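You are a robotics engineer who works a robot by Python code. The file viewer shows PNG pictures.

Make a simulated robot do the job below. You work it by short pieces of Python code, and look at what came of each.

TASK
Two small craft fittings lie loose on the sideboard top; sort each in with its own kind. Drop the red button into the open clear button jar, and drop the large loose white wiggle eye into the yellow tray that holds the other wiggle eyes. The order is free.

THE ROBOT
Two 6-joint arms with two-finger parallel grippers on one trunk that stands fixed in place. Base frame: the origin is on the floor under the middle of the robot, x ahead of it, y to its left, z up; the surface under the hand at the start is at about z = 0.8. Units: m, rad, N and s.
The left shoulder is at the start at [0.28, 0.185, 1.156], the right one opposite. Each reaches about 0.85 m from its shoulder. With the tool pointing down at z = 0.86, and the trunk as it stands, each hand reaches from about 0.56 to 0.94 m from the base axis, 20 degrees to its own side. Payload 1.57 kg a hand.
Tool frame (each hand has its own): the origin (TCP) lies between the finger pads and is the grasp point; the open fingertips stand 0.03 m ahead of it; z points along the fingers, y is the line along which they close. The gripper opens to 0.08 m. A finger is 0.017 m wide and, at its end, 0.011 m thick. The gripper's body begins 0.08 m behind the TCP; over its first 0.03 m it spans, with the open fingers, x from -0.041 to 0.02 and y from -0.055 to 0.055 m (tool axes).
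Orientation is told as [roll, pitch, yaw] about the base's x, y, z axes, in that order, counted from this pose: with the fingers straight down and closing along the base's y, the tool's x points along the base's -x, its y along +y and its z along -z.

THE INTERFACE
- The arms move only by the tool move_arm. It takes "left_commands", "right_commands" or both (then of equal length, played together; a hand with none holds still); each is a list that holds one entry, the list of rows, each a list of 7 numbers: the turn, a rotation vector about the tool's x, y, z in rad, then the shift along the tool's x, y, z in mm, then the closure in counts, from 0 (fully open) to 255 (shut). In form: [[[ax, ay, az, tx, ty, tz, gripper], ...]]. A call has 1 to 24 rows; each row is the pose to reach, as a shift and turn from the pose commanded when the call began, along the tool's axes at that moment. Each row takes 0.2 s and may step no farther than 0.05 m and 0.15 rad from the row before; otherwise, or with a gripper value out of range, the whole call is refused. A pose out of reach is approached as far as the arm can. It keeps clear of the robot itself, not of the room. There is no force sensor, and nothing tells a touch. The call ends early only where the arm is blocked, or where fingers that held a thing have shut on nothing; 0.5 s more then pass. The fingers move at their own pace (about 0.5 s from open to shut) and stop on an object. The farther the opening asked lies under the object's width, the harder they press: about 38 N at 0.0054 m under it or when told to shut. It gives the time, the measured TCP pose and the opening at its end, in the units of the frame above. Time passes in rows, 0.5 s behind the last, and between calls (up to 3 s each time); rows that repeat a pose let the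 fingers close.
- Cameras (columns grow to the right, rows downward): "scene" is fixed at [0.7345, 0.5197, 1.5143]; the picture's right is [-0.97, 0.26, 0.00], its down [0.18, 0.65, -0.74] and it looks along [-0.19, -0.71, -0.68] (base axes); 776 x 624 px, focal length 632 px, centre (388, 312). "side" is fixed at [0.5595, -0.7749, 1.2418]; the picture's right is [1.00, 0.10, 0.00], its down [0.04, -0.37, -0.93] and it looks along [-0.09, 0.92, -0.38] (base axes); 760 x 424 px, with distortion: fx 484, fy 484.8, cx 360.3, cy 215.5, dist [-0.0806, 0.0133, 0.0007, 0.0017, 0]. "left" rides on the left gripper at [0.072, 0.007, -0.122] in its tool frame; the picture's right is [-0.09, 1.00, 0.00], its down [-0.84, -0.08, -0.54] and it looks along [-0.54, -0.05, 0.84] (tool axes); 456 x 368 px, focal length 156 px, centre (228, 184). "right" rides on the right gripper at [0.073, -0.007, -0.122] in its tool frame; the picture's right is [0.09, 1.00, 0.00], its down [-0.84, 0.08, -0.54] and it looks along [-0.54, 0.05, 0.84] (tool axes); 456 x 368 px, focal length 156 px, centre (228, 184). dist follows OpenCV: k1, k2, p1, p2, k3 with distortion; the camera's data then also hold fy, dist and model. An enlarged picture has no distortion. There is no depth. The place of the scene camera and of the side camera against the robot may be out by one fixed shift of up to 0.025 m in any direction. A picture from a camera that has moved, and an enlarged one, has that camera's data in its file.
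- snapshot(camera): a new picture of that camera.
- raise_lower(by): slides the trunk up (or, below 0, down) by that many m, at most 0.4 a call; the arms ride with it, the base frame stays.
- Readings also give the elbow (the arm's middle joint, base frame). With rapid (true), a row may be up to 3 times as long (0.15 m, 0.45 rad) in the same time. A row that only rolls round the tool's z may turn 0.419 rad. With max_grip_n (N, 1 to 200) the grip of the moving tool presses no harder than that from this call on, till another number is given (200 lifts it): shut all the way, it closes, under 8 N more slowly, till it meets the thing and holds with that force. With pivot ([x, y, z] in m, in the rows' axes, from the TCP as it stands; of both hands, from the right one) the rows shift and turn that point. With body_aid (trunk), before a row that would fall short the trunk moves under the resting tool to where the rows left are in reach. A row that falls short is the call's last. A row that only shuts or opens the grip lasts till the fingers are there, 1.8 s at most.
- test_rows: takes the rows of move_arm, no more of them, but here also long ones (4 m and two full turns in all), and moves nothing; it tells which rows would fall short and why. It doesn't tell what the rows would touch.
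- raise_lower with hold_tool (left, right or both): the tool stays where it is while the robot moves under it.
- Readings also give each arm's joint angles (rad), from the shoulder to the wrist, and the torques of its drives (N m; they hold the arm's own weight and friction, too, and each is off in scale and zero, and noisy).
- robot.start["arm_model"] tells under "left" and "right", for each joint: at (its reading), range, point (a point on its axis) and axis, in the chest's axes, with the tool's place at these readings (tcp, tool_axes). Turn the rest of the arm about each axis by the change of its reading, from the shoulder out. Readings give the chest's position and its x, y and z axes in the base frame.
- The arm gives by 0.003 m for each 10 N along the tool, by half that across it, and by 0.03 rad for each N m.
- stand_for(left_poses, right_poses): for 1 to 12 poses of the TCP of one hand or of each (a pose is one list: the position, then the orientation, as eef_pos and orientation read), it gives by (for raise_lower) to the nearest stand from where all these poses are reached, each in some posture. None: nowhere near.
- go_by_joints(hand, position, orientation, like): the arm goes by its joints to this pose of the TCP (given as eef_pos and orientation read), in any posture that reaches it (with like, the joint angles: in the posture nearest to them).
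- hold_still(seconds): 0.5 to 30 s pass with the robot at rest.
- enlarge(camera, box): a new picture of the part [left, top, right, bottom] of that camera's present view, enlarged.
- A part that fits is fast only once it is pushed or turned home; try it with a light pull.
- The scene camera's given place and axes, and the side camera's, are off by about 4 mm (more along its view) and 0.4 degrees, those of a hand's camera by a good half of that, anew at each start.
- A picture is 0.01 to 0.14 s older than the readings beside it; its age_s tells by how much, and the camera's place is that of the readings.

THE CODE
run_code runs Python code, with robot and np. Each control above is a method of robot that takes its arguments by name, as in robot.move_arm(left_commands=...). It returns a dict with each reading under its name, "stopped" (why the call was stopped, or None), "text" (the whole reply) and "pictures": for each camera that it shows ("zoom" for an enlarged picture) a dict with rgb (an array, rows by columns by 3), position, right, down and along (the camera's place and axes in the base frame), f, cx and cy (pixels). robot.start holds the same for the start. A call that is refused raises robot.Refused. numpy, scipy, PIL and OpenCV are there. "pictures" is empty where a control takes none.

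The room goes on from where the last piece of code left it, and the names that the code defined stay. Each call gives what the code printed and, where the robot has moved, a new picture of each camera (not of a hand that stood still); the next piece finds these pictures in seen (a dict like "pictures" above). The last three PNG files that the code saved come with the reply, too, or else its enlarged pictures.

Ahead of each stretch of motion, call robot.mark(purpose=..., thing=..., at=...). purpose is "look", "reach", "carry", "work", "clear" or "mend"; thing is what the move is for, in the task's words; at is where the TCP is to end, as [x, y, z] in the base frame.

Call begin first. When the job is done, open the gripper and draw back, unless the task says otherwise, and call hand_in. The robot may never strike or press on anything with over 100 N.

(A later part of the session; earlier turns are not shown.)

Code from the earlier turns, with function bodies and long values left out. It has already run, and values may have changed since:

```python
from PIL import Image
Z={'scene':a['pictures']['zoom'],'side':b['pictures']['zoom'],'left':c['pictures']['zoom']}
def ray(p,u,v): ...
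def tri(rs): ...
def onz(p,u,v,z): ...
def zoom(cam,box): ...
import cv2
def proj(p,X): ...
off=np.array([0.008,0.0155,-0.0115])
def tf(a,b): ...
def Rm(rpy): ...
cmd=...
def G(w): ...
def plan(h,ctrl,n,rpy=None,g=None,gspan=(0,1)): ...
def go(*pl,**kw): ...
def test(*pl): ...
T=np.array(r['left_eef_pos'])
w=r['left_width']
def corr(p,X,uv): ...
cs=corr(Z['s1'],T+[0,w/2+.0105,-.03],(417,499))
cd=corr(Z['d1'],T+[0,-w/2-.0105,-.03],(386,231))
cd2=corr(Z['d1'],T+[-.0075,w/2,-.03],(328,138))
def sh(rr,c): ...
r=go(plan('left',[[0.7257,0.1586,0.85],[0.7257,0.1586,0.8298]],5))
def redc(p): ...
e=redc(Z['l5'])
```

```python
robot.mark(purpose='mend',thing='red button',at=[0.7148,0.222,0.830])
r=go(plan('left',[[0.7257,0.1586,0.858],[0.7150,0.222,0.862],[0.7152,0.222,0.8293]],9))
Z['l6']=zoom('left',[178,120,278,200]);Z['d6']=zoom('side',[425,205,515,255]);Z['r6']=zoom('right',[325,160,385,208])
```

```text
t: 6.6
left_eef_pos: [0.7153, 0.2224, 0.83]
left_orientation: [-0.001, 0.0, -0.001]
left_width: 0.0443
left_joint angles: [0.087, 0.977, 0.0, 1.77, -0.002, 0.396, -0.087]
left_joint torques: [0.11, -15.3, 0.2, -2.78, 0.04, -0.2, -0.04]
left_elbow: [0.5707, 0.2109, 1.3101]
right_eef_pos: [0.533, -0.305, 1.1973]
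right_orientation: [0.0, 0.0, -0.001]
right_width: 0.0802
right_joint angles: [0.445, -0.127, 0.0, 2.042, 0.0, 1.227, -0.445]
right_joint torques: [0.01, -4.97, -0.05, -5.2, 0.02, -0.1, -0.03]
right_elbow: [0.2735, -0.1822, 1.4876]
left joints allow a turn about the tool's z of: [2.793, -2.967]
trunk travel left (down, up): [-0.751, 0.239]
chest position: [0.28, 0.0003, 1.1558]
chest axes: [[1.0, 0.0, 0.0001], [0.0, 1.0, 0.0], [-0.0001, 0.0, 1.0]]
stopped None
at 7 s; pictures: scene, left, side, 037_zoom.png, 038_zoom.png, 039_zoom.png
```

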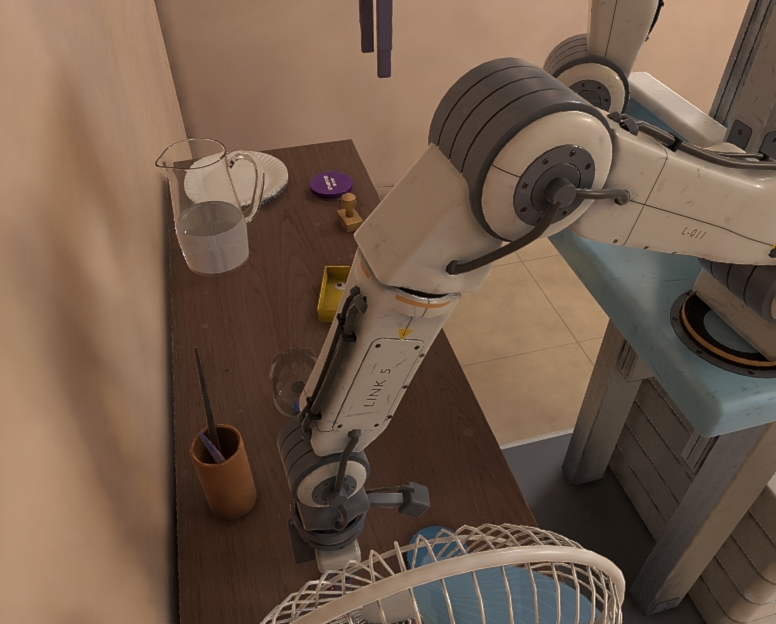

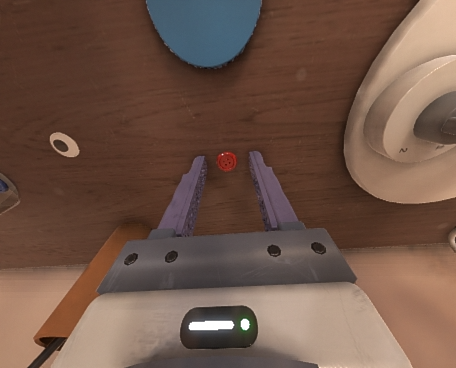

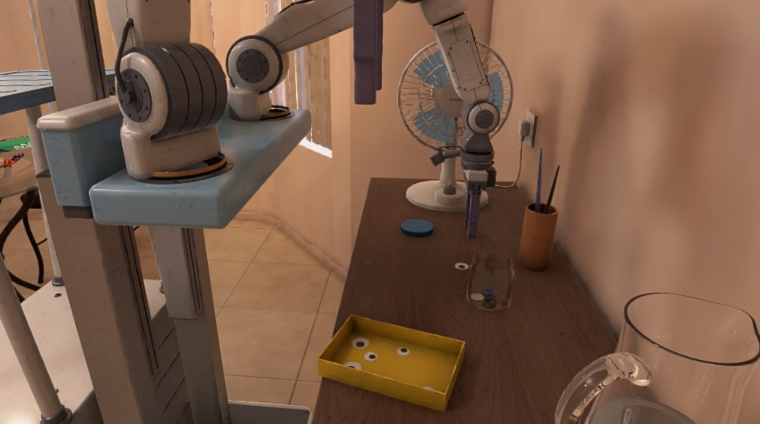

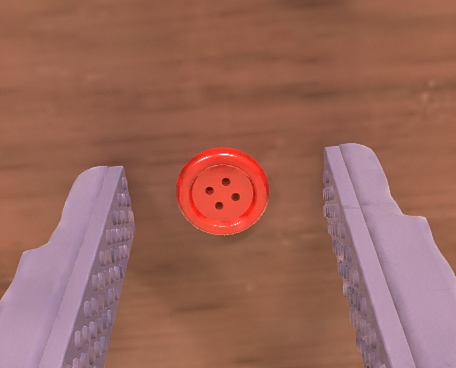

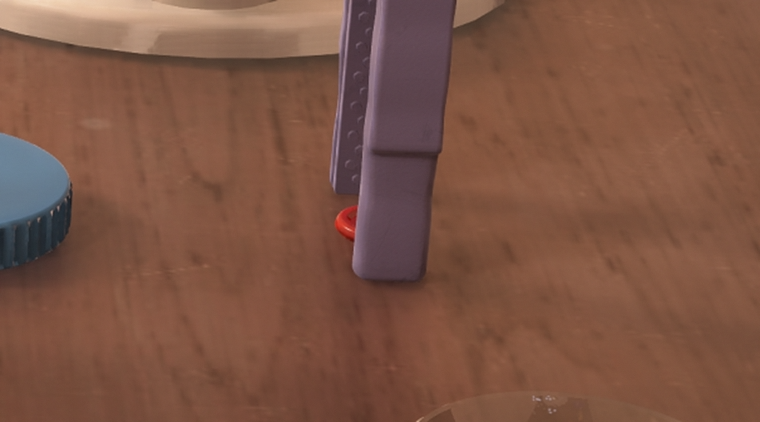

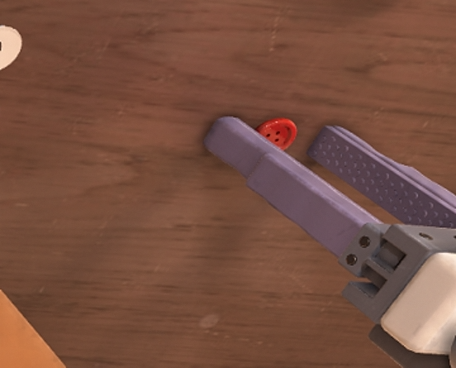

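```python
robot.mark(purpose='reach',thing='red button',at=[0.7152,0.222,0.830])
r=robot.move_arm(left_commands=[[[0,0,0,0,0,0,255]]],max_grip_n=15);cmd['left']['g']=255.;print(r['text'])
Z['l7']=zoom('left',[178,120,278,200]);Z['d7']=zoom('side',[425,205,515,255]);Z['jar']=zoom('side',[445,245,545,315])
```

```text
t: 8.2
left_eef_pos: [0.7158, 0.2226, 0.83]
left_orientation: [-0.001, 0.0, -0.001]
left_width: 0.0207
left_joint angles: [0.087, 0.977, 0.0, 1.768, 0.0, 0.396, -0.089]
left_joint torques: [-0.1, -15.84, 0.25, -2.33, -0.04, -0.23, -0.01]
left_elbow: [0.5697, 0.2101, 1.3089]
right_eef_pos: [0.533, -0.305, 1.1971]
right_orientation: [0.0, 0.0, -0.001]
right_width: 0.0802
right_joint angles: [0.445, -0.127, 0.0, 2.042, 0.0, 1.229, -0.445]
right_joint torques: [0.04, -5.11, -0.04, -5.35, -0.01, -0.03, -0.02]
right_elbow: [0.2764, -0.1833, 1.485]
left joints allow a turn about the tool's z of: [2.793, -2.967]
trunk travel left (down, up): [-0.751, 0.239]
chest position: [0.2801, 0.0003, 1.1557]
chest axes: [[1.0, 0.0, 0.0], [0.0, 1.0, 0.0], [0.0, 0.0, 1.0]]
at 8 s; pictures: scene, left, side, 042_zoom.png, 043_zoom.png, 044_zoom.png
```

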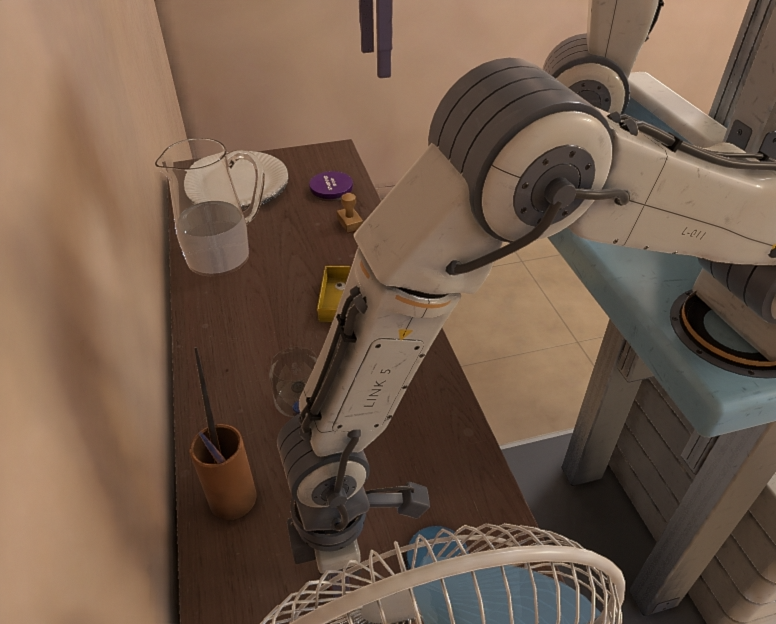

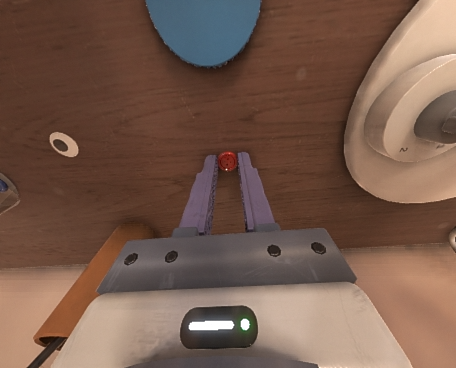

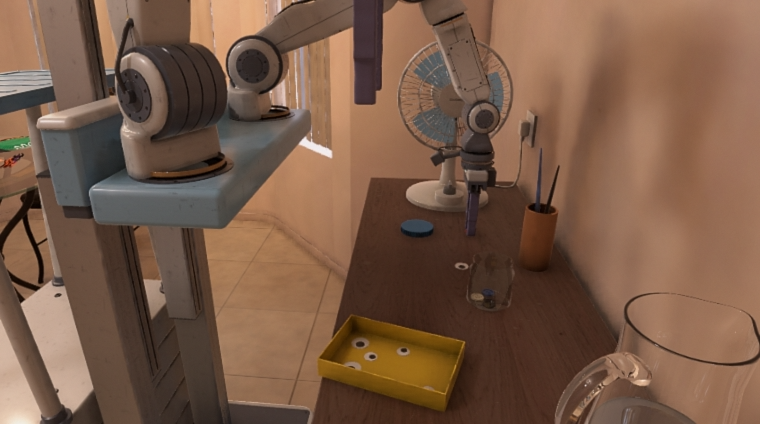

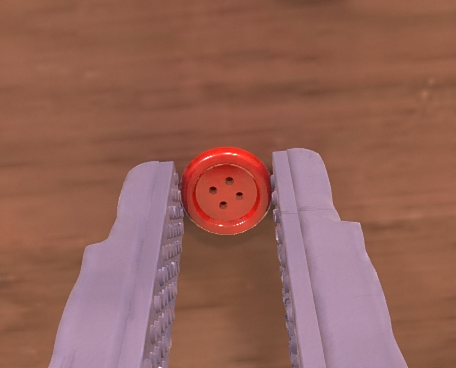

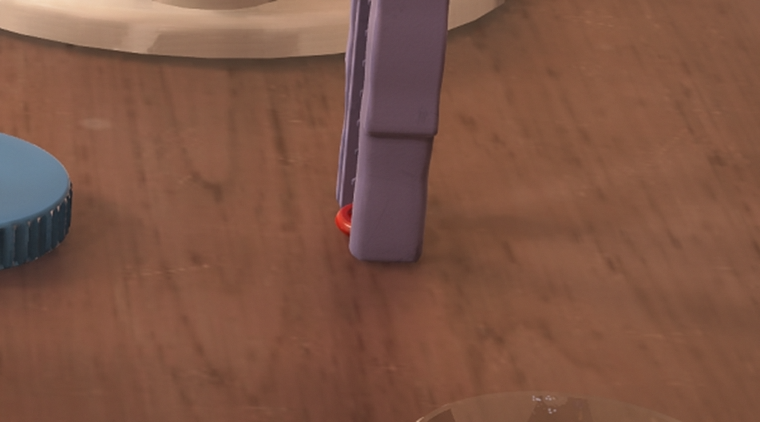

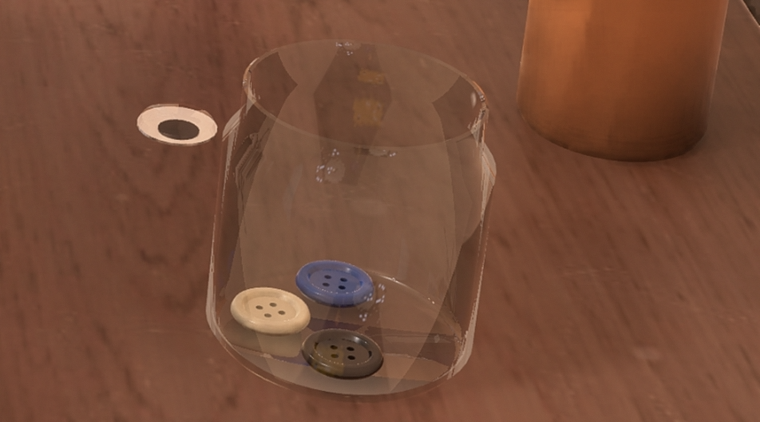

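```python
J,e=tri([sh(ray(Z['s_all'],444.5,124),cs),sh(ray(Z['jar'],366,95),cd)]);print(J,e)
p=plan('left',[[0.7152,0.222,0.90],[0.70,0.09,0.965],[J[0],J[1],0.965],[J[0],J[1],0.915]],15)
print(p['W'].round(3))
t=robot.test_rows(left_commands=[p['rows']]);print(t['text'])
if t['text'].startswith('every'):
    robot.mark(purpose='carry',thing='red button',at=[float(J[0]),float(J[1]),0.89])
    r=go(p)
    Z['l8']=zoom('left',[168,110,288,206]);Z['d8']=zoom('side',[435,225,555,315]);Z['s8']=zoom('scene',[240,325,360,425])
```

```text
[ 0.7141 -0.0575  0.8744] [0.0007, 0.0007]
[[ 0.715  0.222  0.833]
 [ 0.715  0.221  0.846]
 [ 0.715  0.217  0.865]
 [ 0.713  0.207  0.889]
 [ 0.711  0.186  0.913]
 [ 0.708  0.156  0.932]
 [ 0.705  0.121  0.947]
 [ 0.704  0.083  0.958]
 [ 0.705  0.045  0.964]
 [ 0.708  0.009  0.965]
 [ 0.711 -0.022  0.96 ]
 [ 0.713 -0.045  0.948]
 [ 0.714 -0.055  0.931]
 [ 0.714 -0.057  0.919]
 [ 0.714 -0.058  0.915]]
every row is in reach
t: 11.6
left_eef_pos: [0.7145, -0.0586, 0.9147]
left_orientation: [-0.001, -0.002, -0.001]
left_width: 0.0207
left_joint angles: [-0.513, 0.89, 0.0, 1.525, 0.0, 0.724, 0.511]
left_joint torques: [-0.2, -17.18, 0.19, -4.03, -0.01, -0.06, -0.02]
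left_elbow: [0.5218, 0.0505, 1.3333]
right_eef_pos: [0.5331, -0.3051, 1.1972]
right_orientation: [0.0, 0.0, -0.001]
right_width: 0.0802
right_joint angles: [0.445, -0.127, 0.0, 2.042, 0.0, 1.229, -0.445]
right_joint torques: [-0.04, -4.68, 0.07, -5.39, 0.01, -0.02, 0.01]
right_elbow: [0.2764, -0.1833, 1.485]
left joints allow a turn about the tool's z of: [3.491, -2.443]
trunk travel left (down, up): [-0.751, 0.239]
chest position: [0.2802, 0.0003, 1.1557]
chest axes: [[1.0, 0.0, -0.0001], [0.0, 1.0, 0.0], [0.0001, 0.0, 1.0]]
stopped None
at 12 s; pictures: scene, left, side, 048_zoom.png, 049_zoom.png, 050_zoom.png
```

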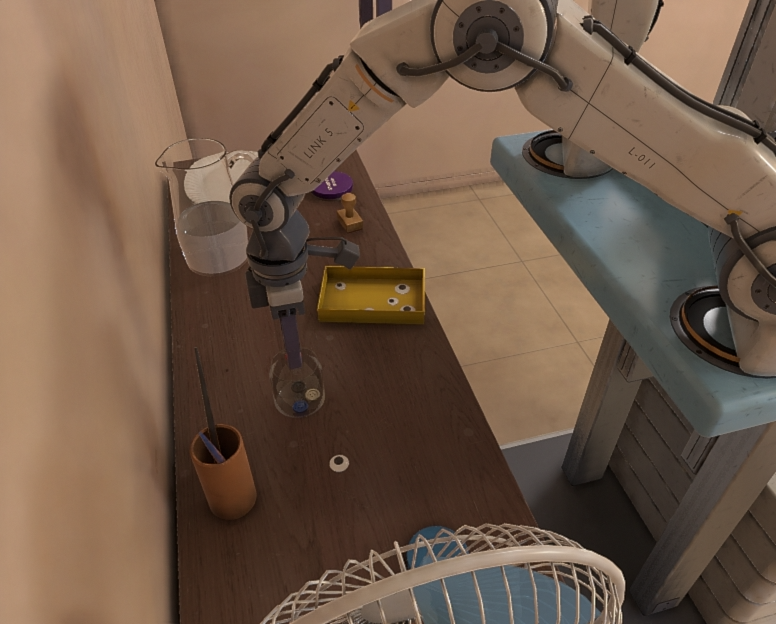

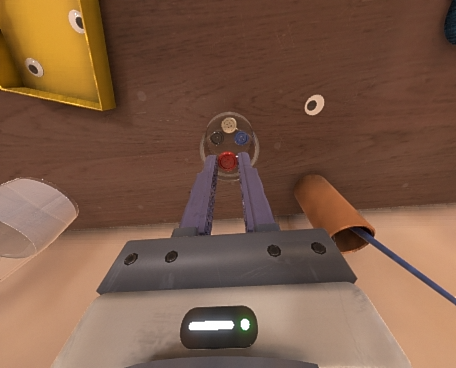

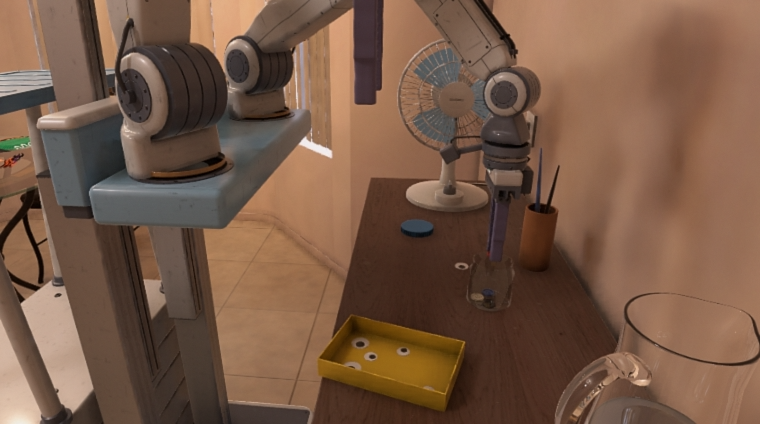

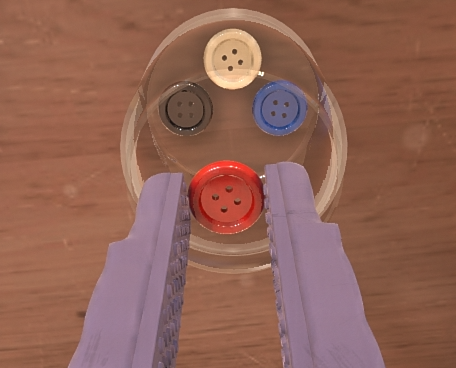

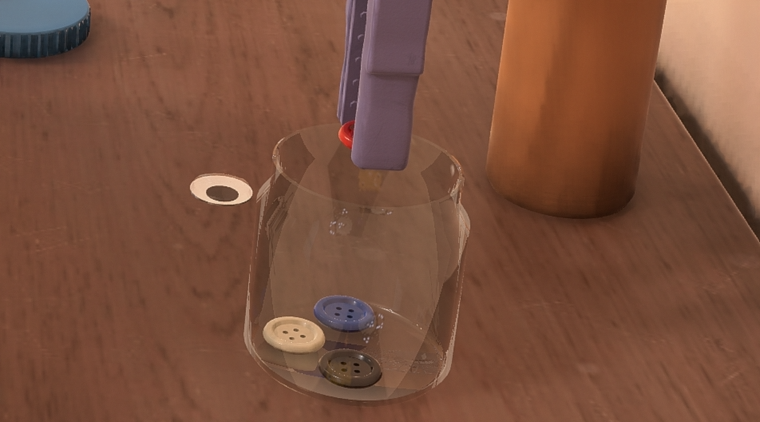

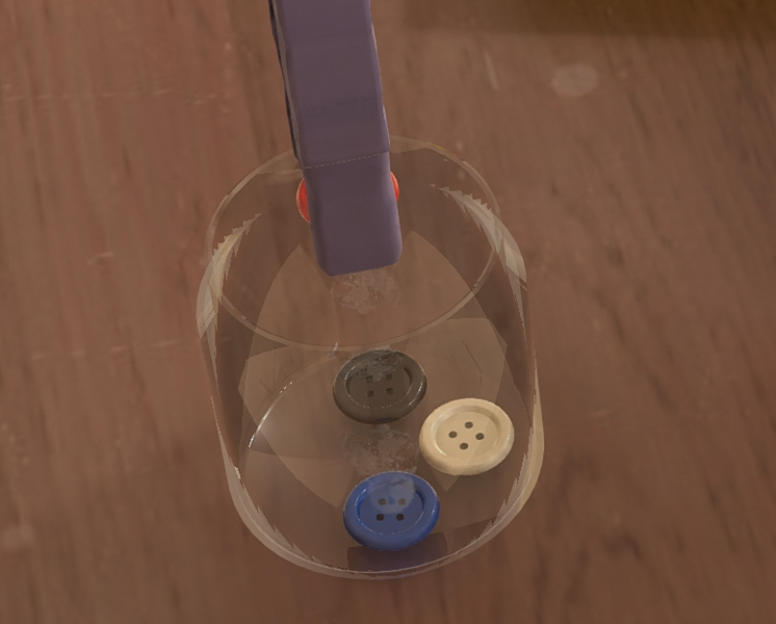

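```python
robot.mark(purpose='carry',thing='red button',at=[0.7141,-0.0568,0.899])
p=plan('left',[[0.7141,-0.0568,0.899]],3)
p['rows'].append(p['rows'][-1][:6]+[int(round(G(0.026)))]);p['end']['g']=G(0.026)
r=go(p)
Z['l9']=zoom('left',[168,100,288,196]);Z['d9']=zoom('side',[435,225,555,315]);Z['s9']=zoom('scene',[255,360,385,490])
```

```text
t: 13.1
left_eef_pos: [0.7128, -0.0576, 0.8996]
left_orientation: [-0.001, 0.002, -0.001]
left_width: 0.0255
left_joint angles: [-0.51, 0.923, 0.0, 1.525, 0.0, 0.693, 0.508]
left_joint torques: [-0.14, -17.43, 0.16, -4.48, -0.02, 0.0, 0.0]
left_elbow: [0.5228, 0.049, 1.3262]
right_eef_pos: [0.5331, -0.305, 1.1971]
right_orientation: [0.0, 0.0, -0.001]
right_width: 0.0802
right_joint angles: [0.445, -0.127, 0.0, 2.042, 0.0, 1.229, -0.445]
right_joint torques: [0.13, -5.18, 0.02, -5.52, 0.01, -0.05, -0.02]
right_elbow: [0.2764, -0.1833, 1.485]
left joints allow a turn about the tool's z of: [3.491, -2.443]
trunk travel left (down, up): [-0.751, 0.239]
chest position: [0.2802, 0.0002, 1.1556]
chest axes: [[1.0, 0.0, -0.0001], [0.0, 1.0, 0.0], [0.0001, 0.0, 1.0]]
stopped None
at 13 s; pictures: scene, left, side, 053_zoom.png, 054_zoom.png, 055_zoom.png
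```

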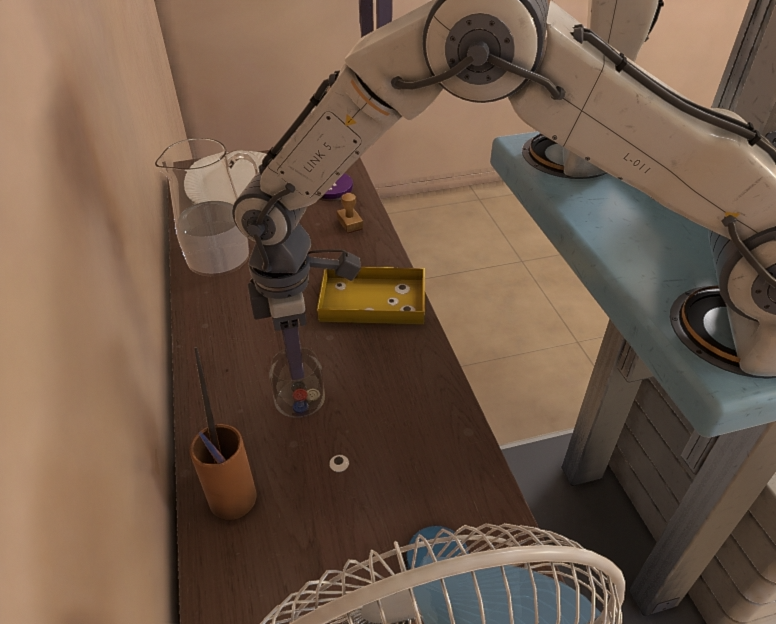

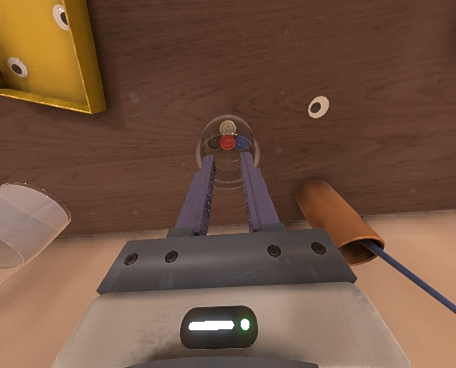

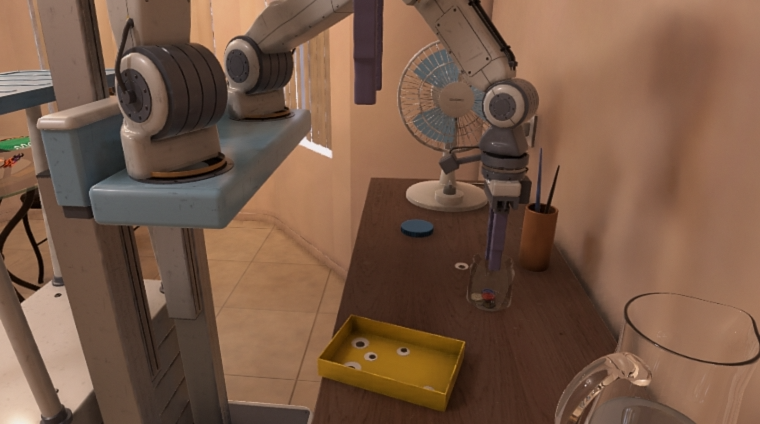

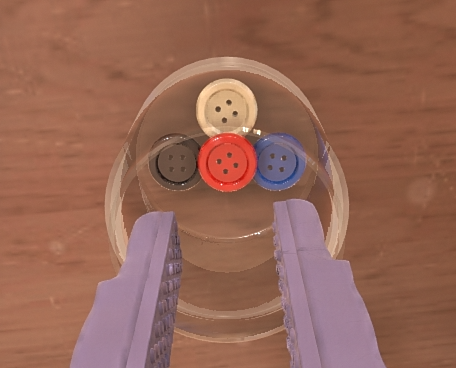

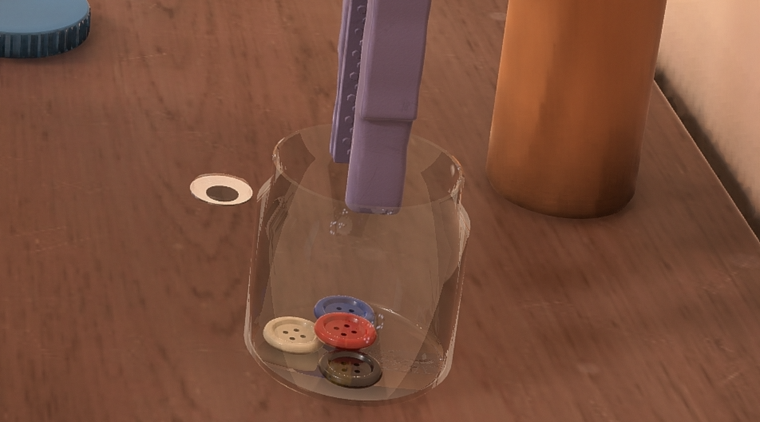

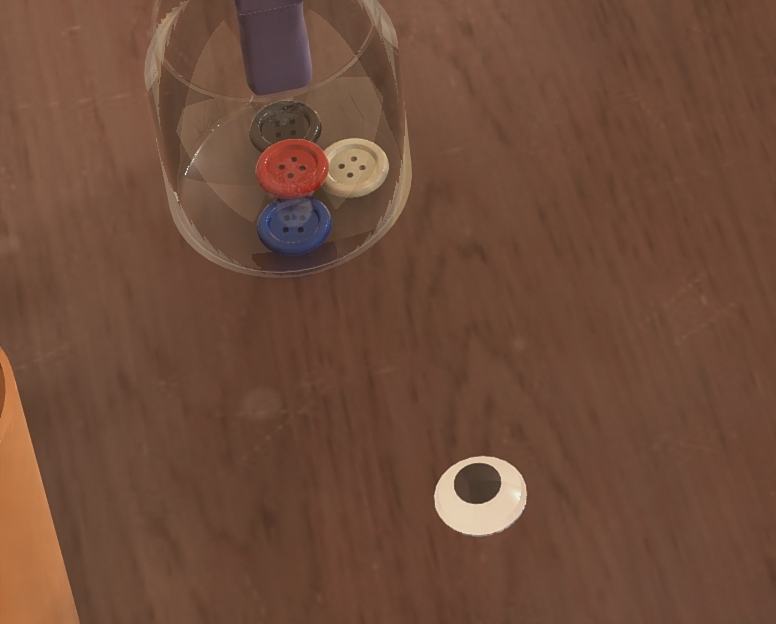

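```python
print(tri([sh(ray(Z['s9'],480,495),cs),sh(ray(Z['d9'],221,189.5),cd)]))
p=plan('left',[[0.7141,-0.0568,0.955],[0.6822,0.0624,0.945],[0.6822,0.0624,0.875],[0.6822,0.0624,0.8288]],13,g=G(0.046),gspan=(0.35,0.7))
print(p['W'].round(3),[x[6] for x in p['rows']])
robot.mark(purpose='reach',thing='large loose white wiggle eye',at=[0.6822,0.0624,0.829])
r=go(p)
Z['l10']=zoom('left',[178,120,278,200]);Z['d10']=zoom('side',[420,240,510,290]);Z['r10']=zoom('right',[300,146,350,186])
```

```text
(array([0.6819, 0.0623, 0.8002]), [0.0003, 0.0003])
[[ 0.714 -0.057  0.903]
 [ 0.714 -0.056  0.914]
 [ 0.712 -0.05   0.93 ]
 [ 0.708 -0.034  0.945]
 [ 0.701 -0.008  0.95 ]
 [ 0.693  0.021  0.947]
 [ 0.686  0.049  0.937]
 [ 0.682  0.062  0.911]
 [ 0.682  0.062  0.884]
 [ 0.682  0.062  0.861]
 [ 0.682  0.062  0.843]
 [ 0.682  0.062  0.833]
 [ 0.682  0.062  0.829]] [172, 172, 172, 172, 166, 152, 138, 124, 110, 108, 108, 108, 108]
t: 16.1
left_eef_pos: [0.6827, 0.0605, 0.8296]
left_orientation: [-0.001, 0.002, -0.001]
left_width: 0.0458
left_joint angles: [-0.297, 0.955, 0.0, 1.838, 0.002, 0.349, 0.293]
left_joint torques: [0.15, -14.65, 0.24, -2.42, -0.03, -0.48, 0.0]
left_elbow: [0.5555, 0.1002, 1.3167]
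right_eef_pos: [0.5328, -0.305, 1.1974]
right_orientation: [0.0, 0.0, -0.001]
right_width: 0.0802
right_joint angles: [0.445, -0.127, 0.0, 2.042, 0.0, 1.227, -0.445]
right_joint torques: [0.08, -4.84, 0.04, -5.09, 0.03, -0.14, -0.01]
right_elbow: [0.2739, -0.1853, 1.4864]
left joints allow a turn about the tool's z of: [3.316, -2.618]
trunk travel left (down, up): [-0.751, 0.239]
chest position: [0.2799, 0.0003, 1.1559]
chest axes: [[1.0, 0.0001, 0.0002], [-0.0001, 1.0, 0.0], [-0.0002, 0.0, 1.0]]
stopped None
at 16 s; pictures: scene, left, side, 058_zoom.png, 059_zoom.png, 060_zoom.png
```

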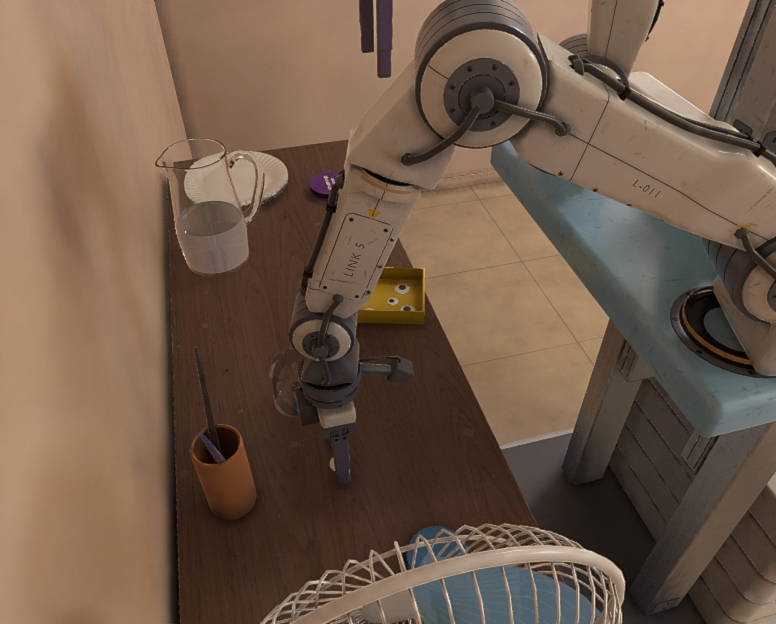

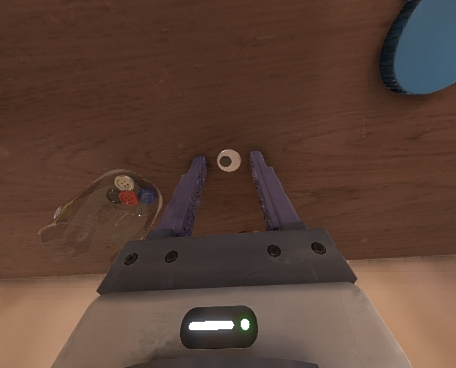

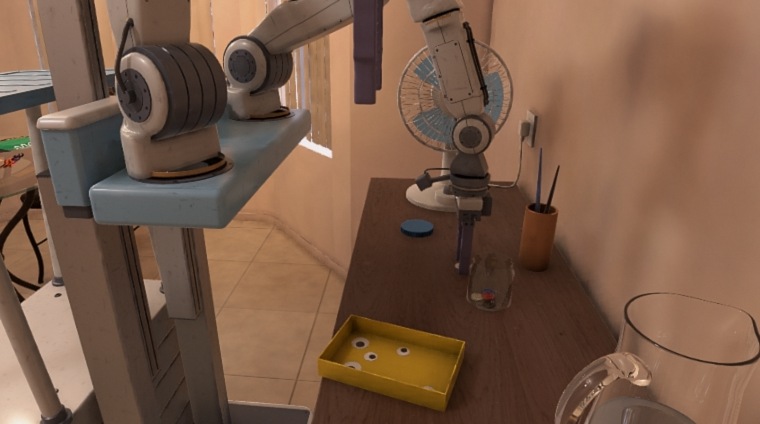

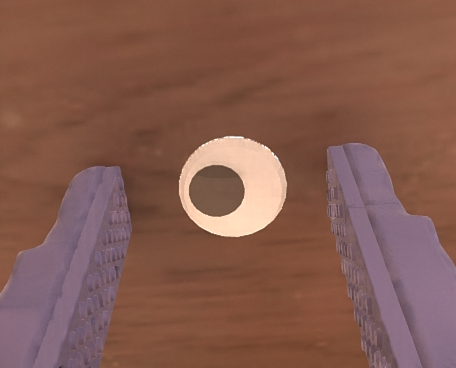

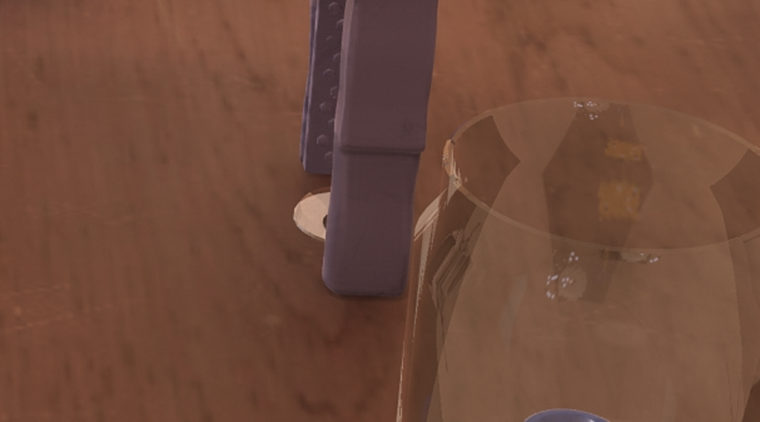

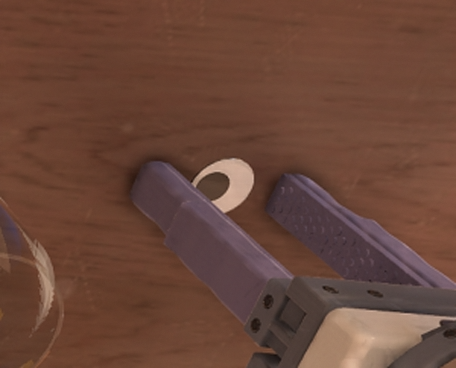

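```python
robot.mark(purpose='reach',thing='large loose white wiggle eye',at=[0.6822,0.0624,0.829])
r=robot.move_arm(left_commands=[[[0,0,0,0,0,0,255]]],max_grip_n=15);cmd['left']['g']=255.;print(r['text'])
Z['l11']=zoom('left',[178,120,278,200]);Z['d11']=zoom('side',[420,240,510,290]);Z['r11']=zoom('right',[200,80,305,165])
for uv in [(212,105),(289,124),(244,146),(252,214),(144,246),(200,215)]: print(uv,onz(Z['r11'],*uv,.802))
```

```text
t: 17.6
left_eef_pos: [0.6834, 0.0608, 0.83]
left_orientation: [0.0, -0.004, -0.002]
left_width: 0.0232
left_joint angles: [-0.298, 0.953, 0.0, 1.841, -0.003, 0.342, 0.3]
left_joint torques: [-0.22, -14.06, 0.2, -1.27, -0.05, 0.01, 0.0]
left_elbow: [0.5555, 0.1002, 1.3167]
right_eef_pos: [0.533, -0.305, 1.1972]
right_orientation: [0.0, 0.0, -0.001]
right_width: 0.0802
right_joint angles: [0.445, -0.127, 0.0, 2.042, 0.0, 1.229, -0.445]
right_joint torques: [0.03, -5.15, 0.07, -5.44, 0.02, -0.06, -0.04]
right_elbow: [0.2723, -0.1797, 1.4849]
left joints allow a turn about the tool's z of: [3.316, -2.618]
trunk travel left (down, up): [-0.751, 0.239]
chest position: [0.28, 0.0002, 1.1557]
chest axes: [[1.0, 0.0, 0.0001], [0.0, 1.0, 0.0], [-0.0001, 0.0, 1.0]]
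(212, 105) [ 0.5048 -0.2467  0.802 ]
(289, 124) [ 0.5116 -0.1918  0.802 ]
(244, 146) [ 0.5283 -0.2201  0.802 ]
(252, 214) [ 0.5735 -0.2055  0.802 ]
(144, 246) [ 0.6043 -0.2825  0.802 ]
(200, 215) [ 0.5778 -0.2437  0.802 ]
at 18 s; pictures: scene, left, side, 063_zoom.png, 064_zoom.png, 065_zoom.png
```

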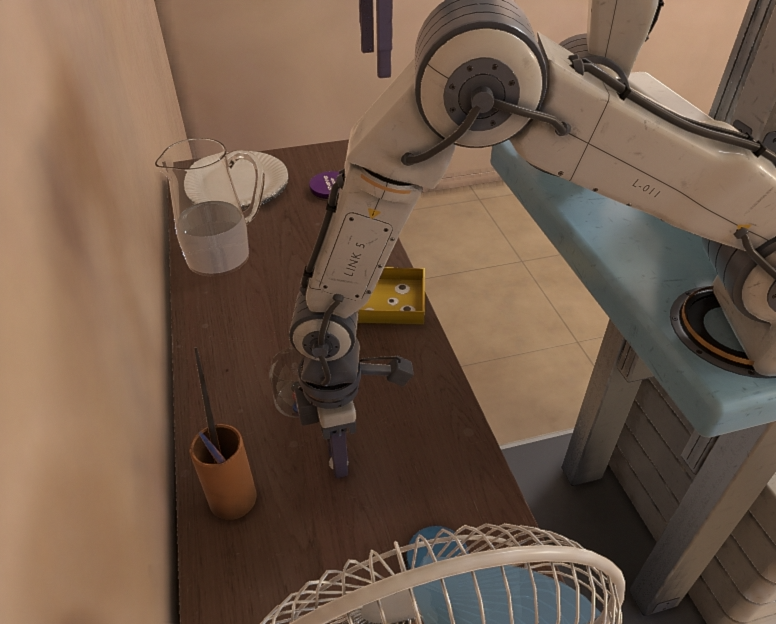

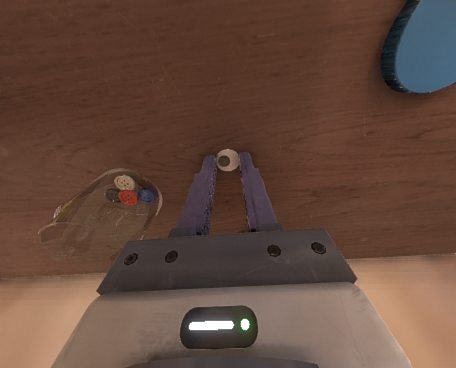

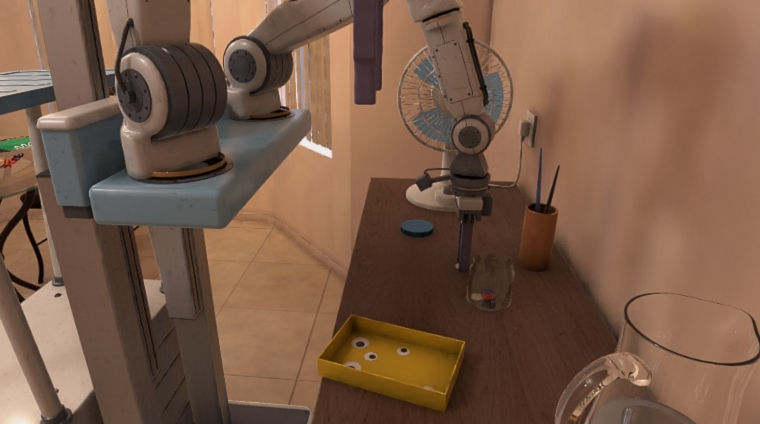

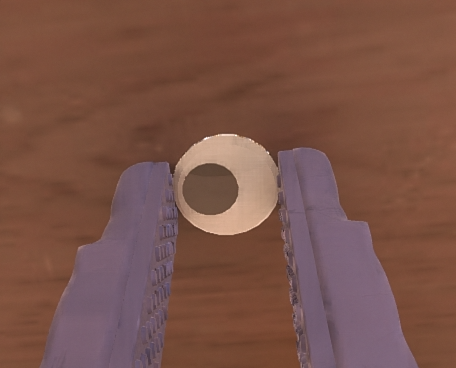

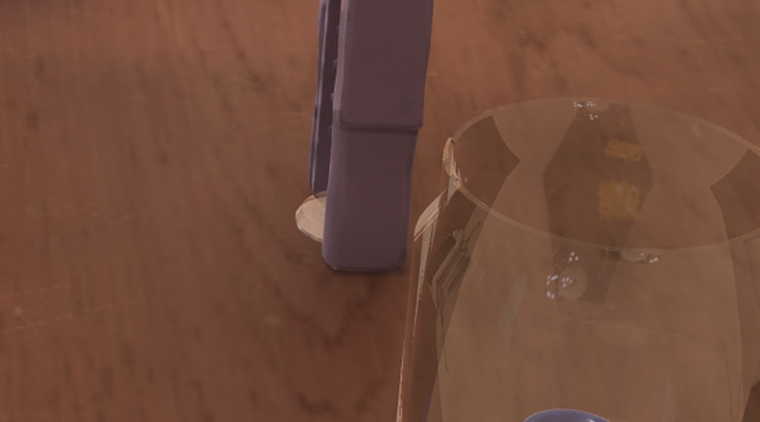

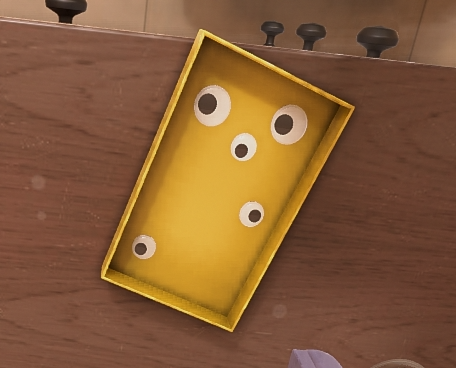

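```python
p=plan('left',[[0.6822,0.0624,0.89],[0.625,-0.03,0.915],[0.60,-0.222,0.905],[0.60,-0.231,0.849]],15,rpy=[-0.22,0,0])
print(p['W'].round(3))
t=robot.test_rows(left_commands=[p['rows']]);print(t['text'])
if t['text'].startswith('every'):
    robot.mark(purpose='carry',thing='large loose white wiggle eye',at=[0.60,-0.231,0.849])
    r=go(p)
    Z['l12']=zoom('left',[148,80,308,209]);Z['d12']=zoom('side',[305,300,485,420]);Z['s12']=zoom('scene',[305,235,435,335])
```

```text
[[ 0.682  0.062  0.833]
 [ 0.682  0.061  0.845]
 [ 0.679  0.057  0.865]
 [ 0.671  0.044  0.886]
 [ 0.656  0.02   0.901]
 [ 0.64  -0.012  0.908]
 [ 0.627 -0.049  0.911]
 [ 0.618 -0.088  0.911]
 [ 0.612 -0.126  0.91 ]
 [ 0.608 -0.162  0.906]
 [ 0.604 -0.193  0.896]
 [ 0.601 -0.215  0.881]
 [ 0.6   -0.226  0.865]
 [ 0.6   -0.23   0.853]
 [ 0.6   -0.231  0.849]]
every row is in reach
t: 19.1
left_eef_pos: [0.6715, 0.0431, 0.885]
left_orientation: [-0.031, 0.001, -0.002]
left_width: 0.0
left_joint angles: [-0.33, 0.796, 0.0, 1.915, 0.075, 0.422, 0.26]
left_joint torques: [-0.48, -16.16, 0.2, -3.35, -0.08, 0.09, 0.03]
left_elbow: [0.5276, 0.1012, 1.3603]
right_eef_pos: [0.5332, -0.305, 1.1972]
right_orientation: [0.0, 0.0, -0.001]
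right_width: 0.0802
right_joint angles: [0.445, -0.127, 0.0, 2.04, 0.0, 1.229, -0.445]
right_joint torques: [0.17, -5.35, -0.25, -5.25, 0.04, -0.07, -0.04]
right_elbow: [0.2723, -0.1797, 1.4849]
left joints allow a turn about the tool's z of: [3.142, -2.618]
trunk travel left (down, up): [-0.751, 0.239]
chest position: [0.2802, 0.0003, 1.1557]
chest axes: [[1.0, 0.0, -0.0001], [0.0, 1.0, 0.0], [0.0001, 0.0, 1.0]]
stopped in row 5 (left hand): the held thing left the tool; the commanded pose is now the measured one
stopped stopped in row 5 (left hand): the held thing left the tool; the commanded pose is now the measured one
at 19 s; pictures: scene, left, side, 069_zoom.png, 070_zoom.png, 071_zoom.png
```

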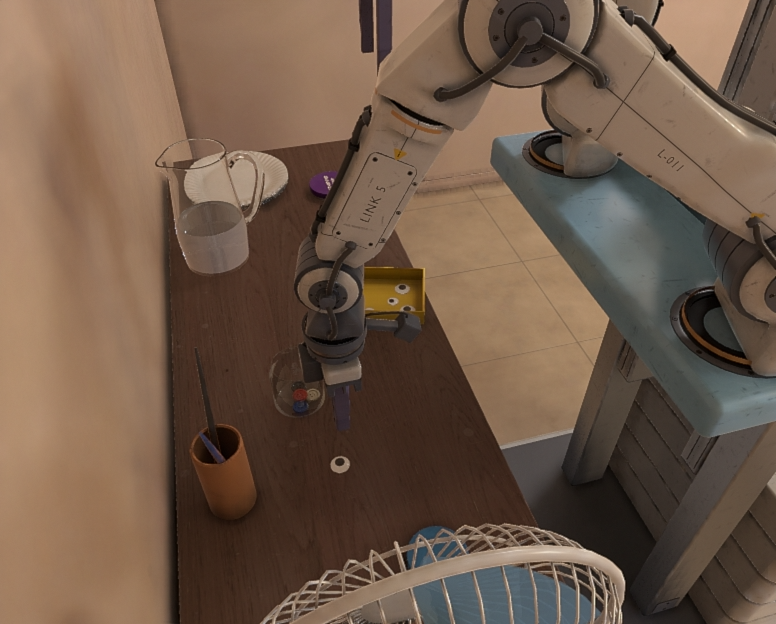

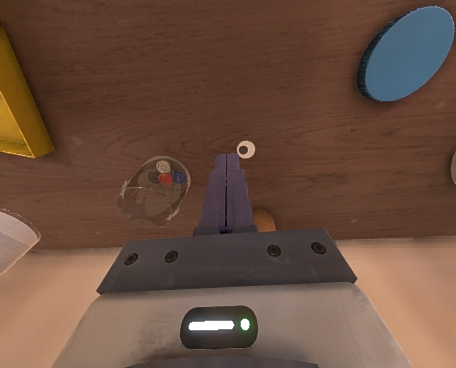

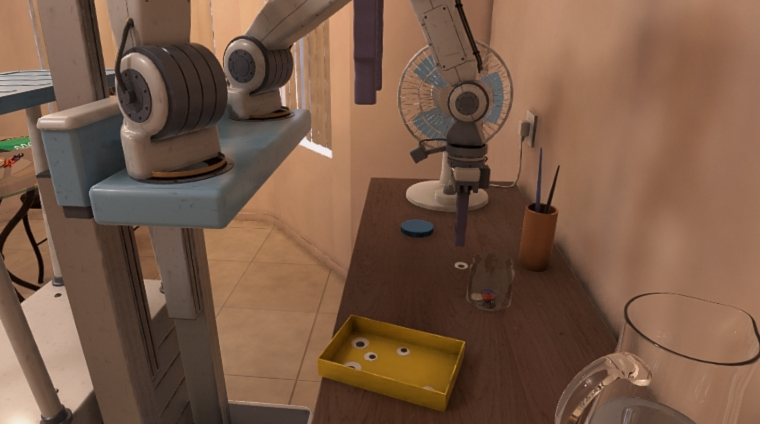

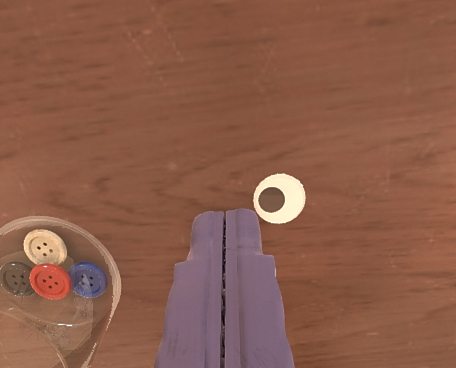

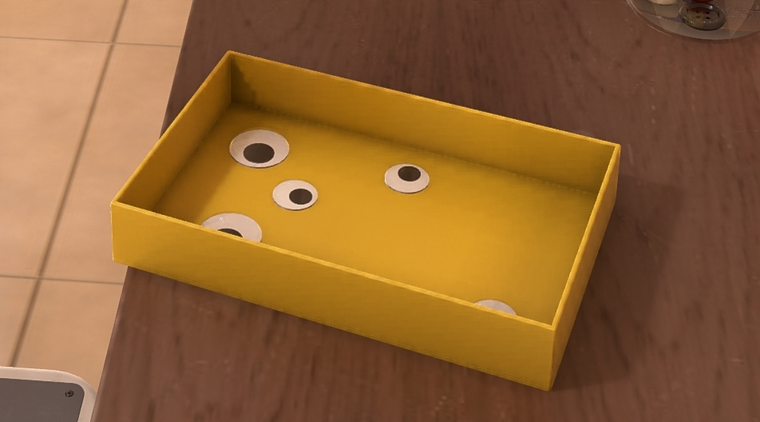

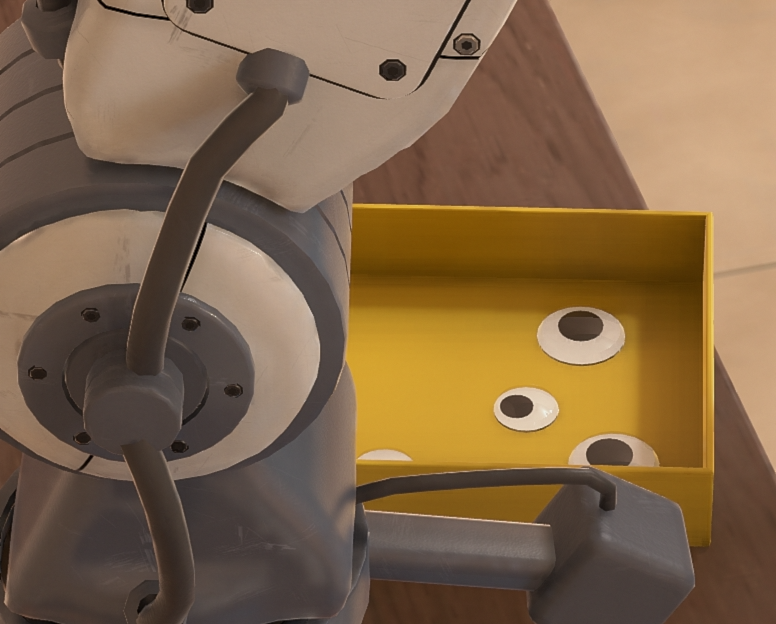

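```python
cmd['left']=dict(p=np.array(r['left_eef_pos']),R=Rm(r['left_orientation']),g=255.)
Z['d13']=zoom('side',[441,254,481,277]);Z['s13']=zoom('scene',[320,449,360,481]);Z['l13']=zoom('left',[208,125,268,173]);Z['t13']=zoom('side',[345,333,385,363])
def big(p,box,s): return Image.fromarray(p['rgb']).crop(box).resize(((box[2]-box[0])*s,(box[3]-box[1])*s),Image.LANCZOS)
W=Image.new('RGB',(1540,1050));W.paste(Image.fromarray(Z['d13']['rgb']),(0,0));W.paste(Image.fromarray(Z['t13']['rgb']),(770,0));W.paste(Image.fromarray(Z['s13']['rgb']),(0,425));W.paste(big(Z['l13'],(40,30,420,340),2),(780,425));W.save('a.png')
W=Image.new('RGB',(1500,1200));W.paste(big(Z['l2'],(150,110,330,280),4),(0,0));W.paste(big(Z['l11'],(140,110,320,280),4),(740,0));W.paste(big(Z['d10'],(270,130,450,305),3),(0,680));W.paste(big(Z['d11'],(270,130,450,305),3),(740,680));W.save('b.png')
```

```text
at 19 s; pictures: a.png, b.png
```

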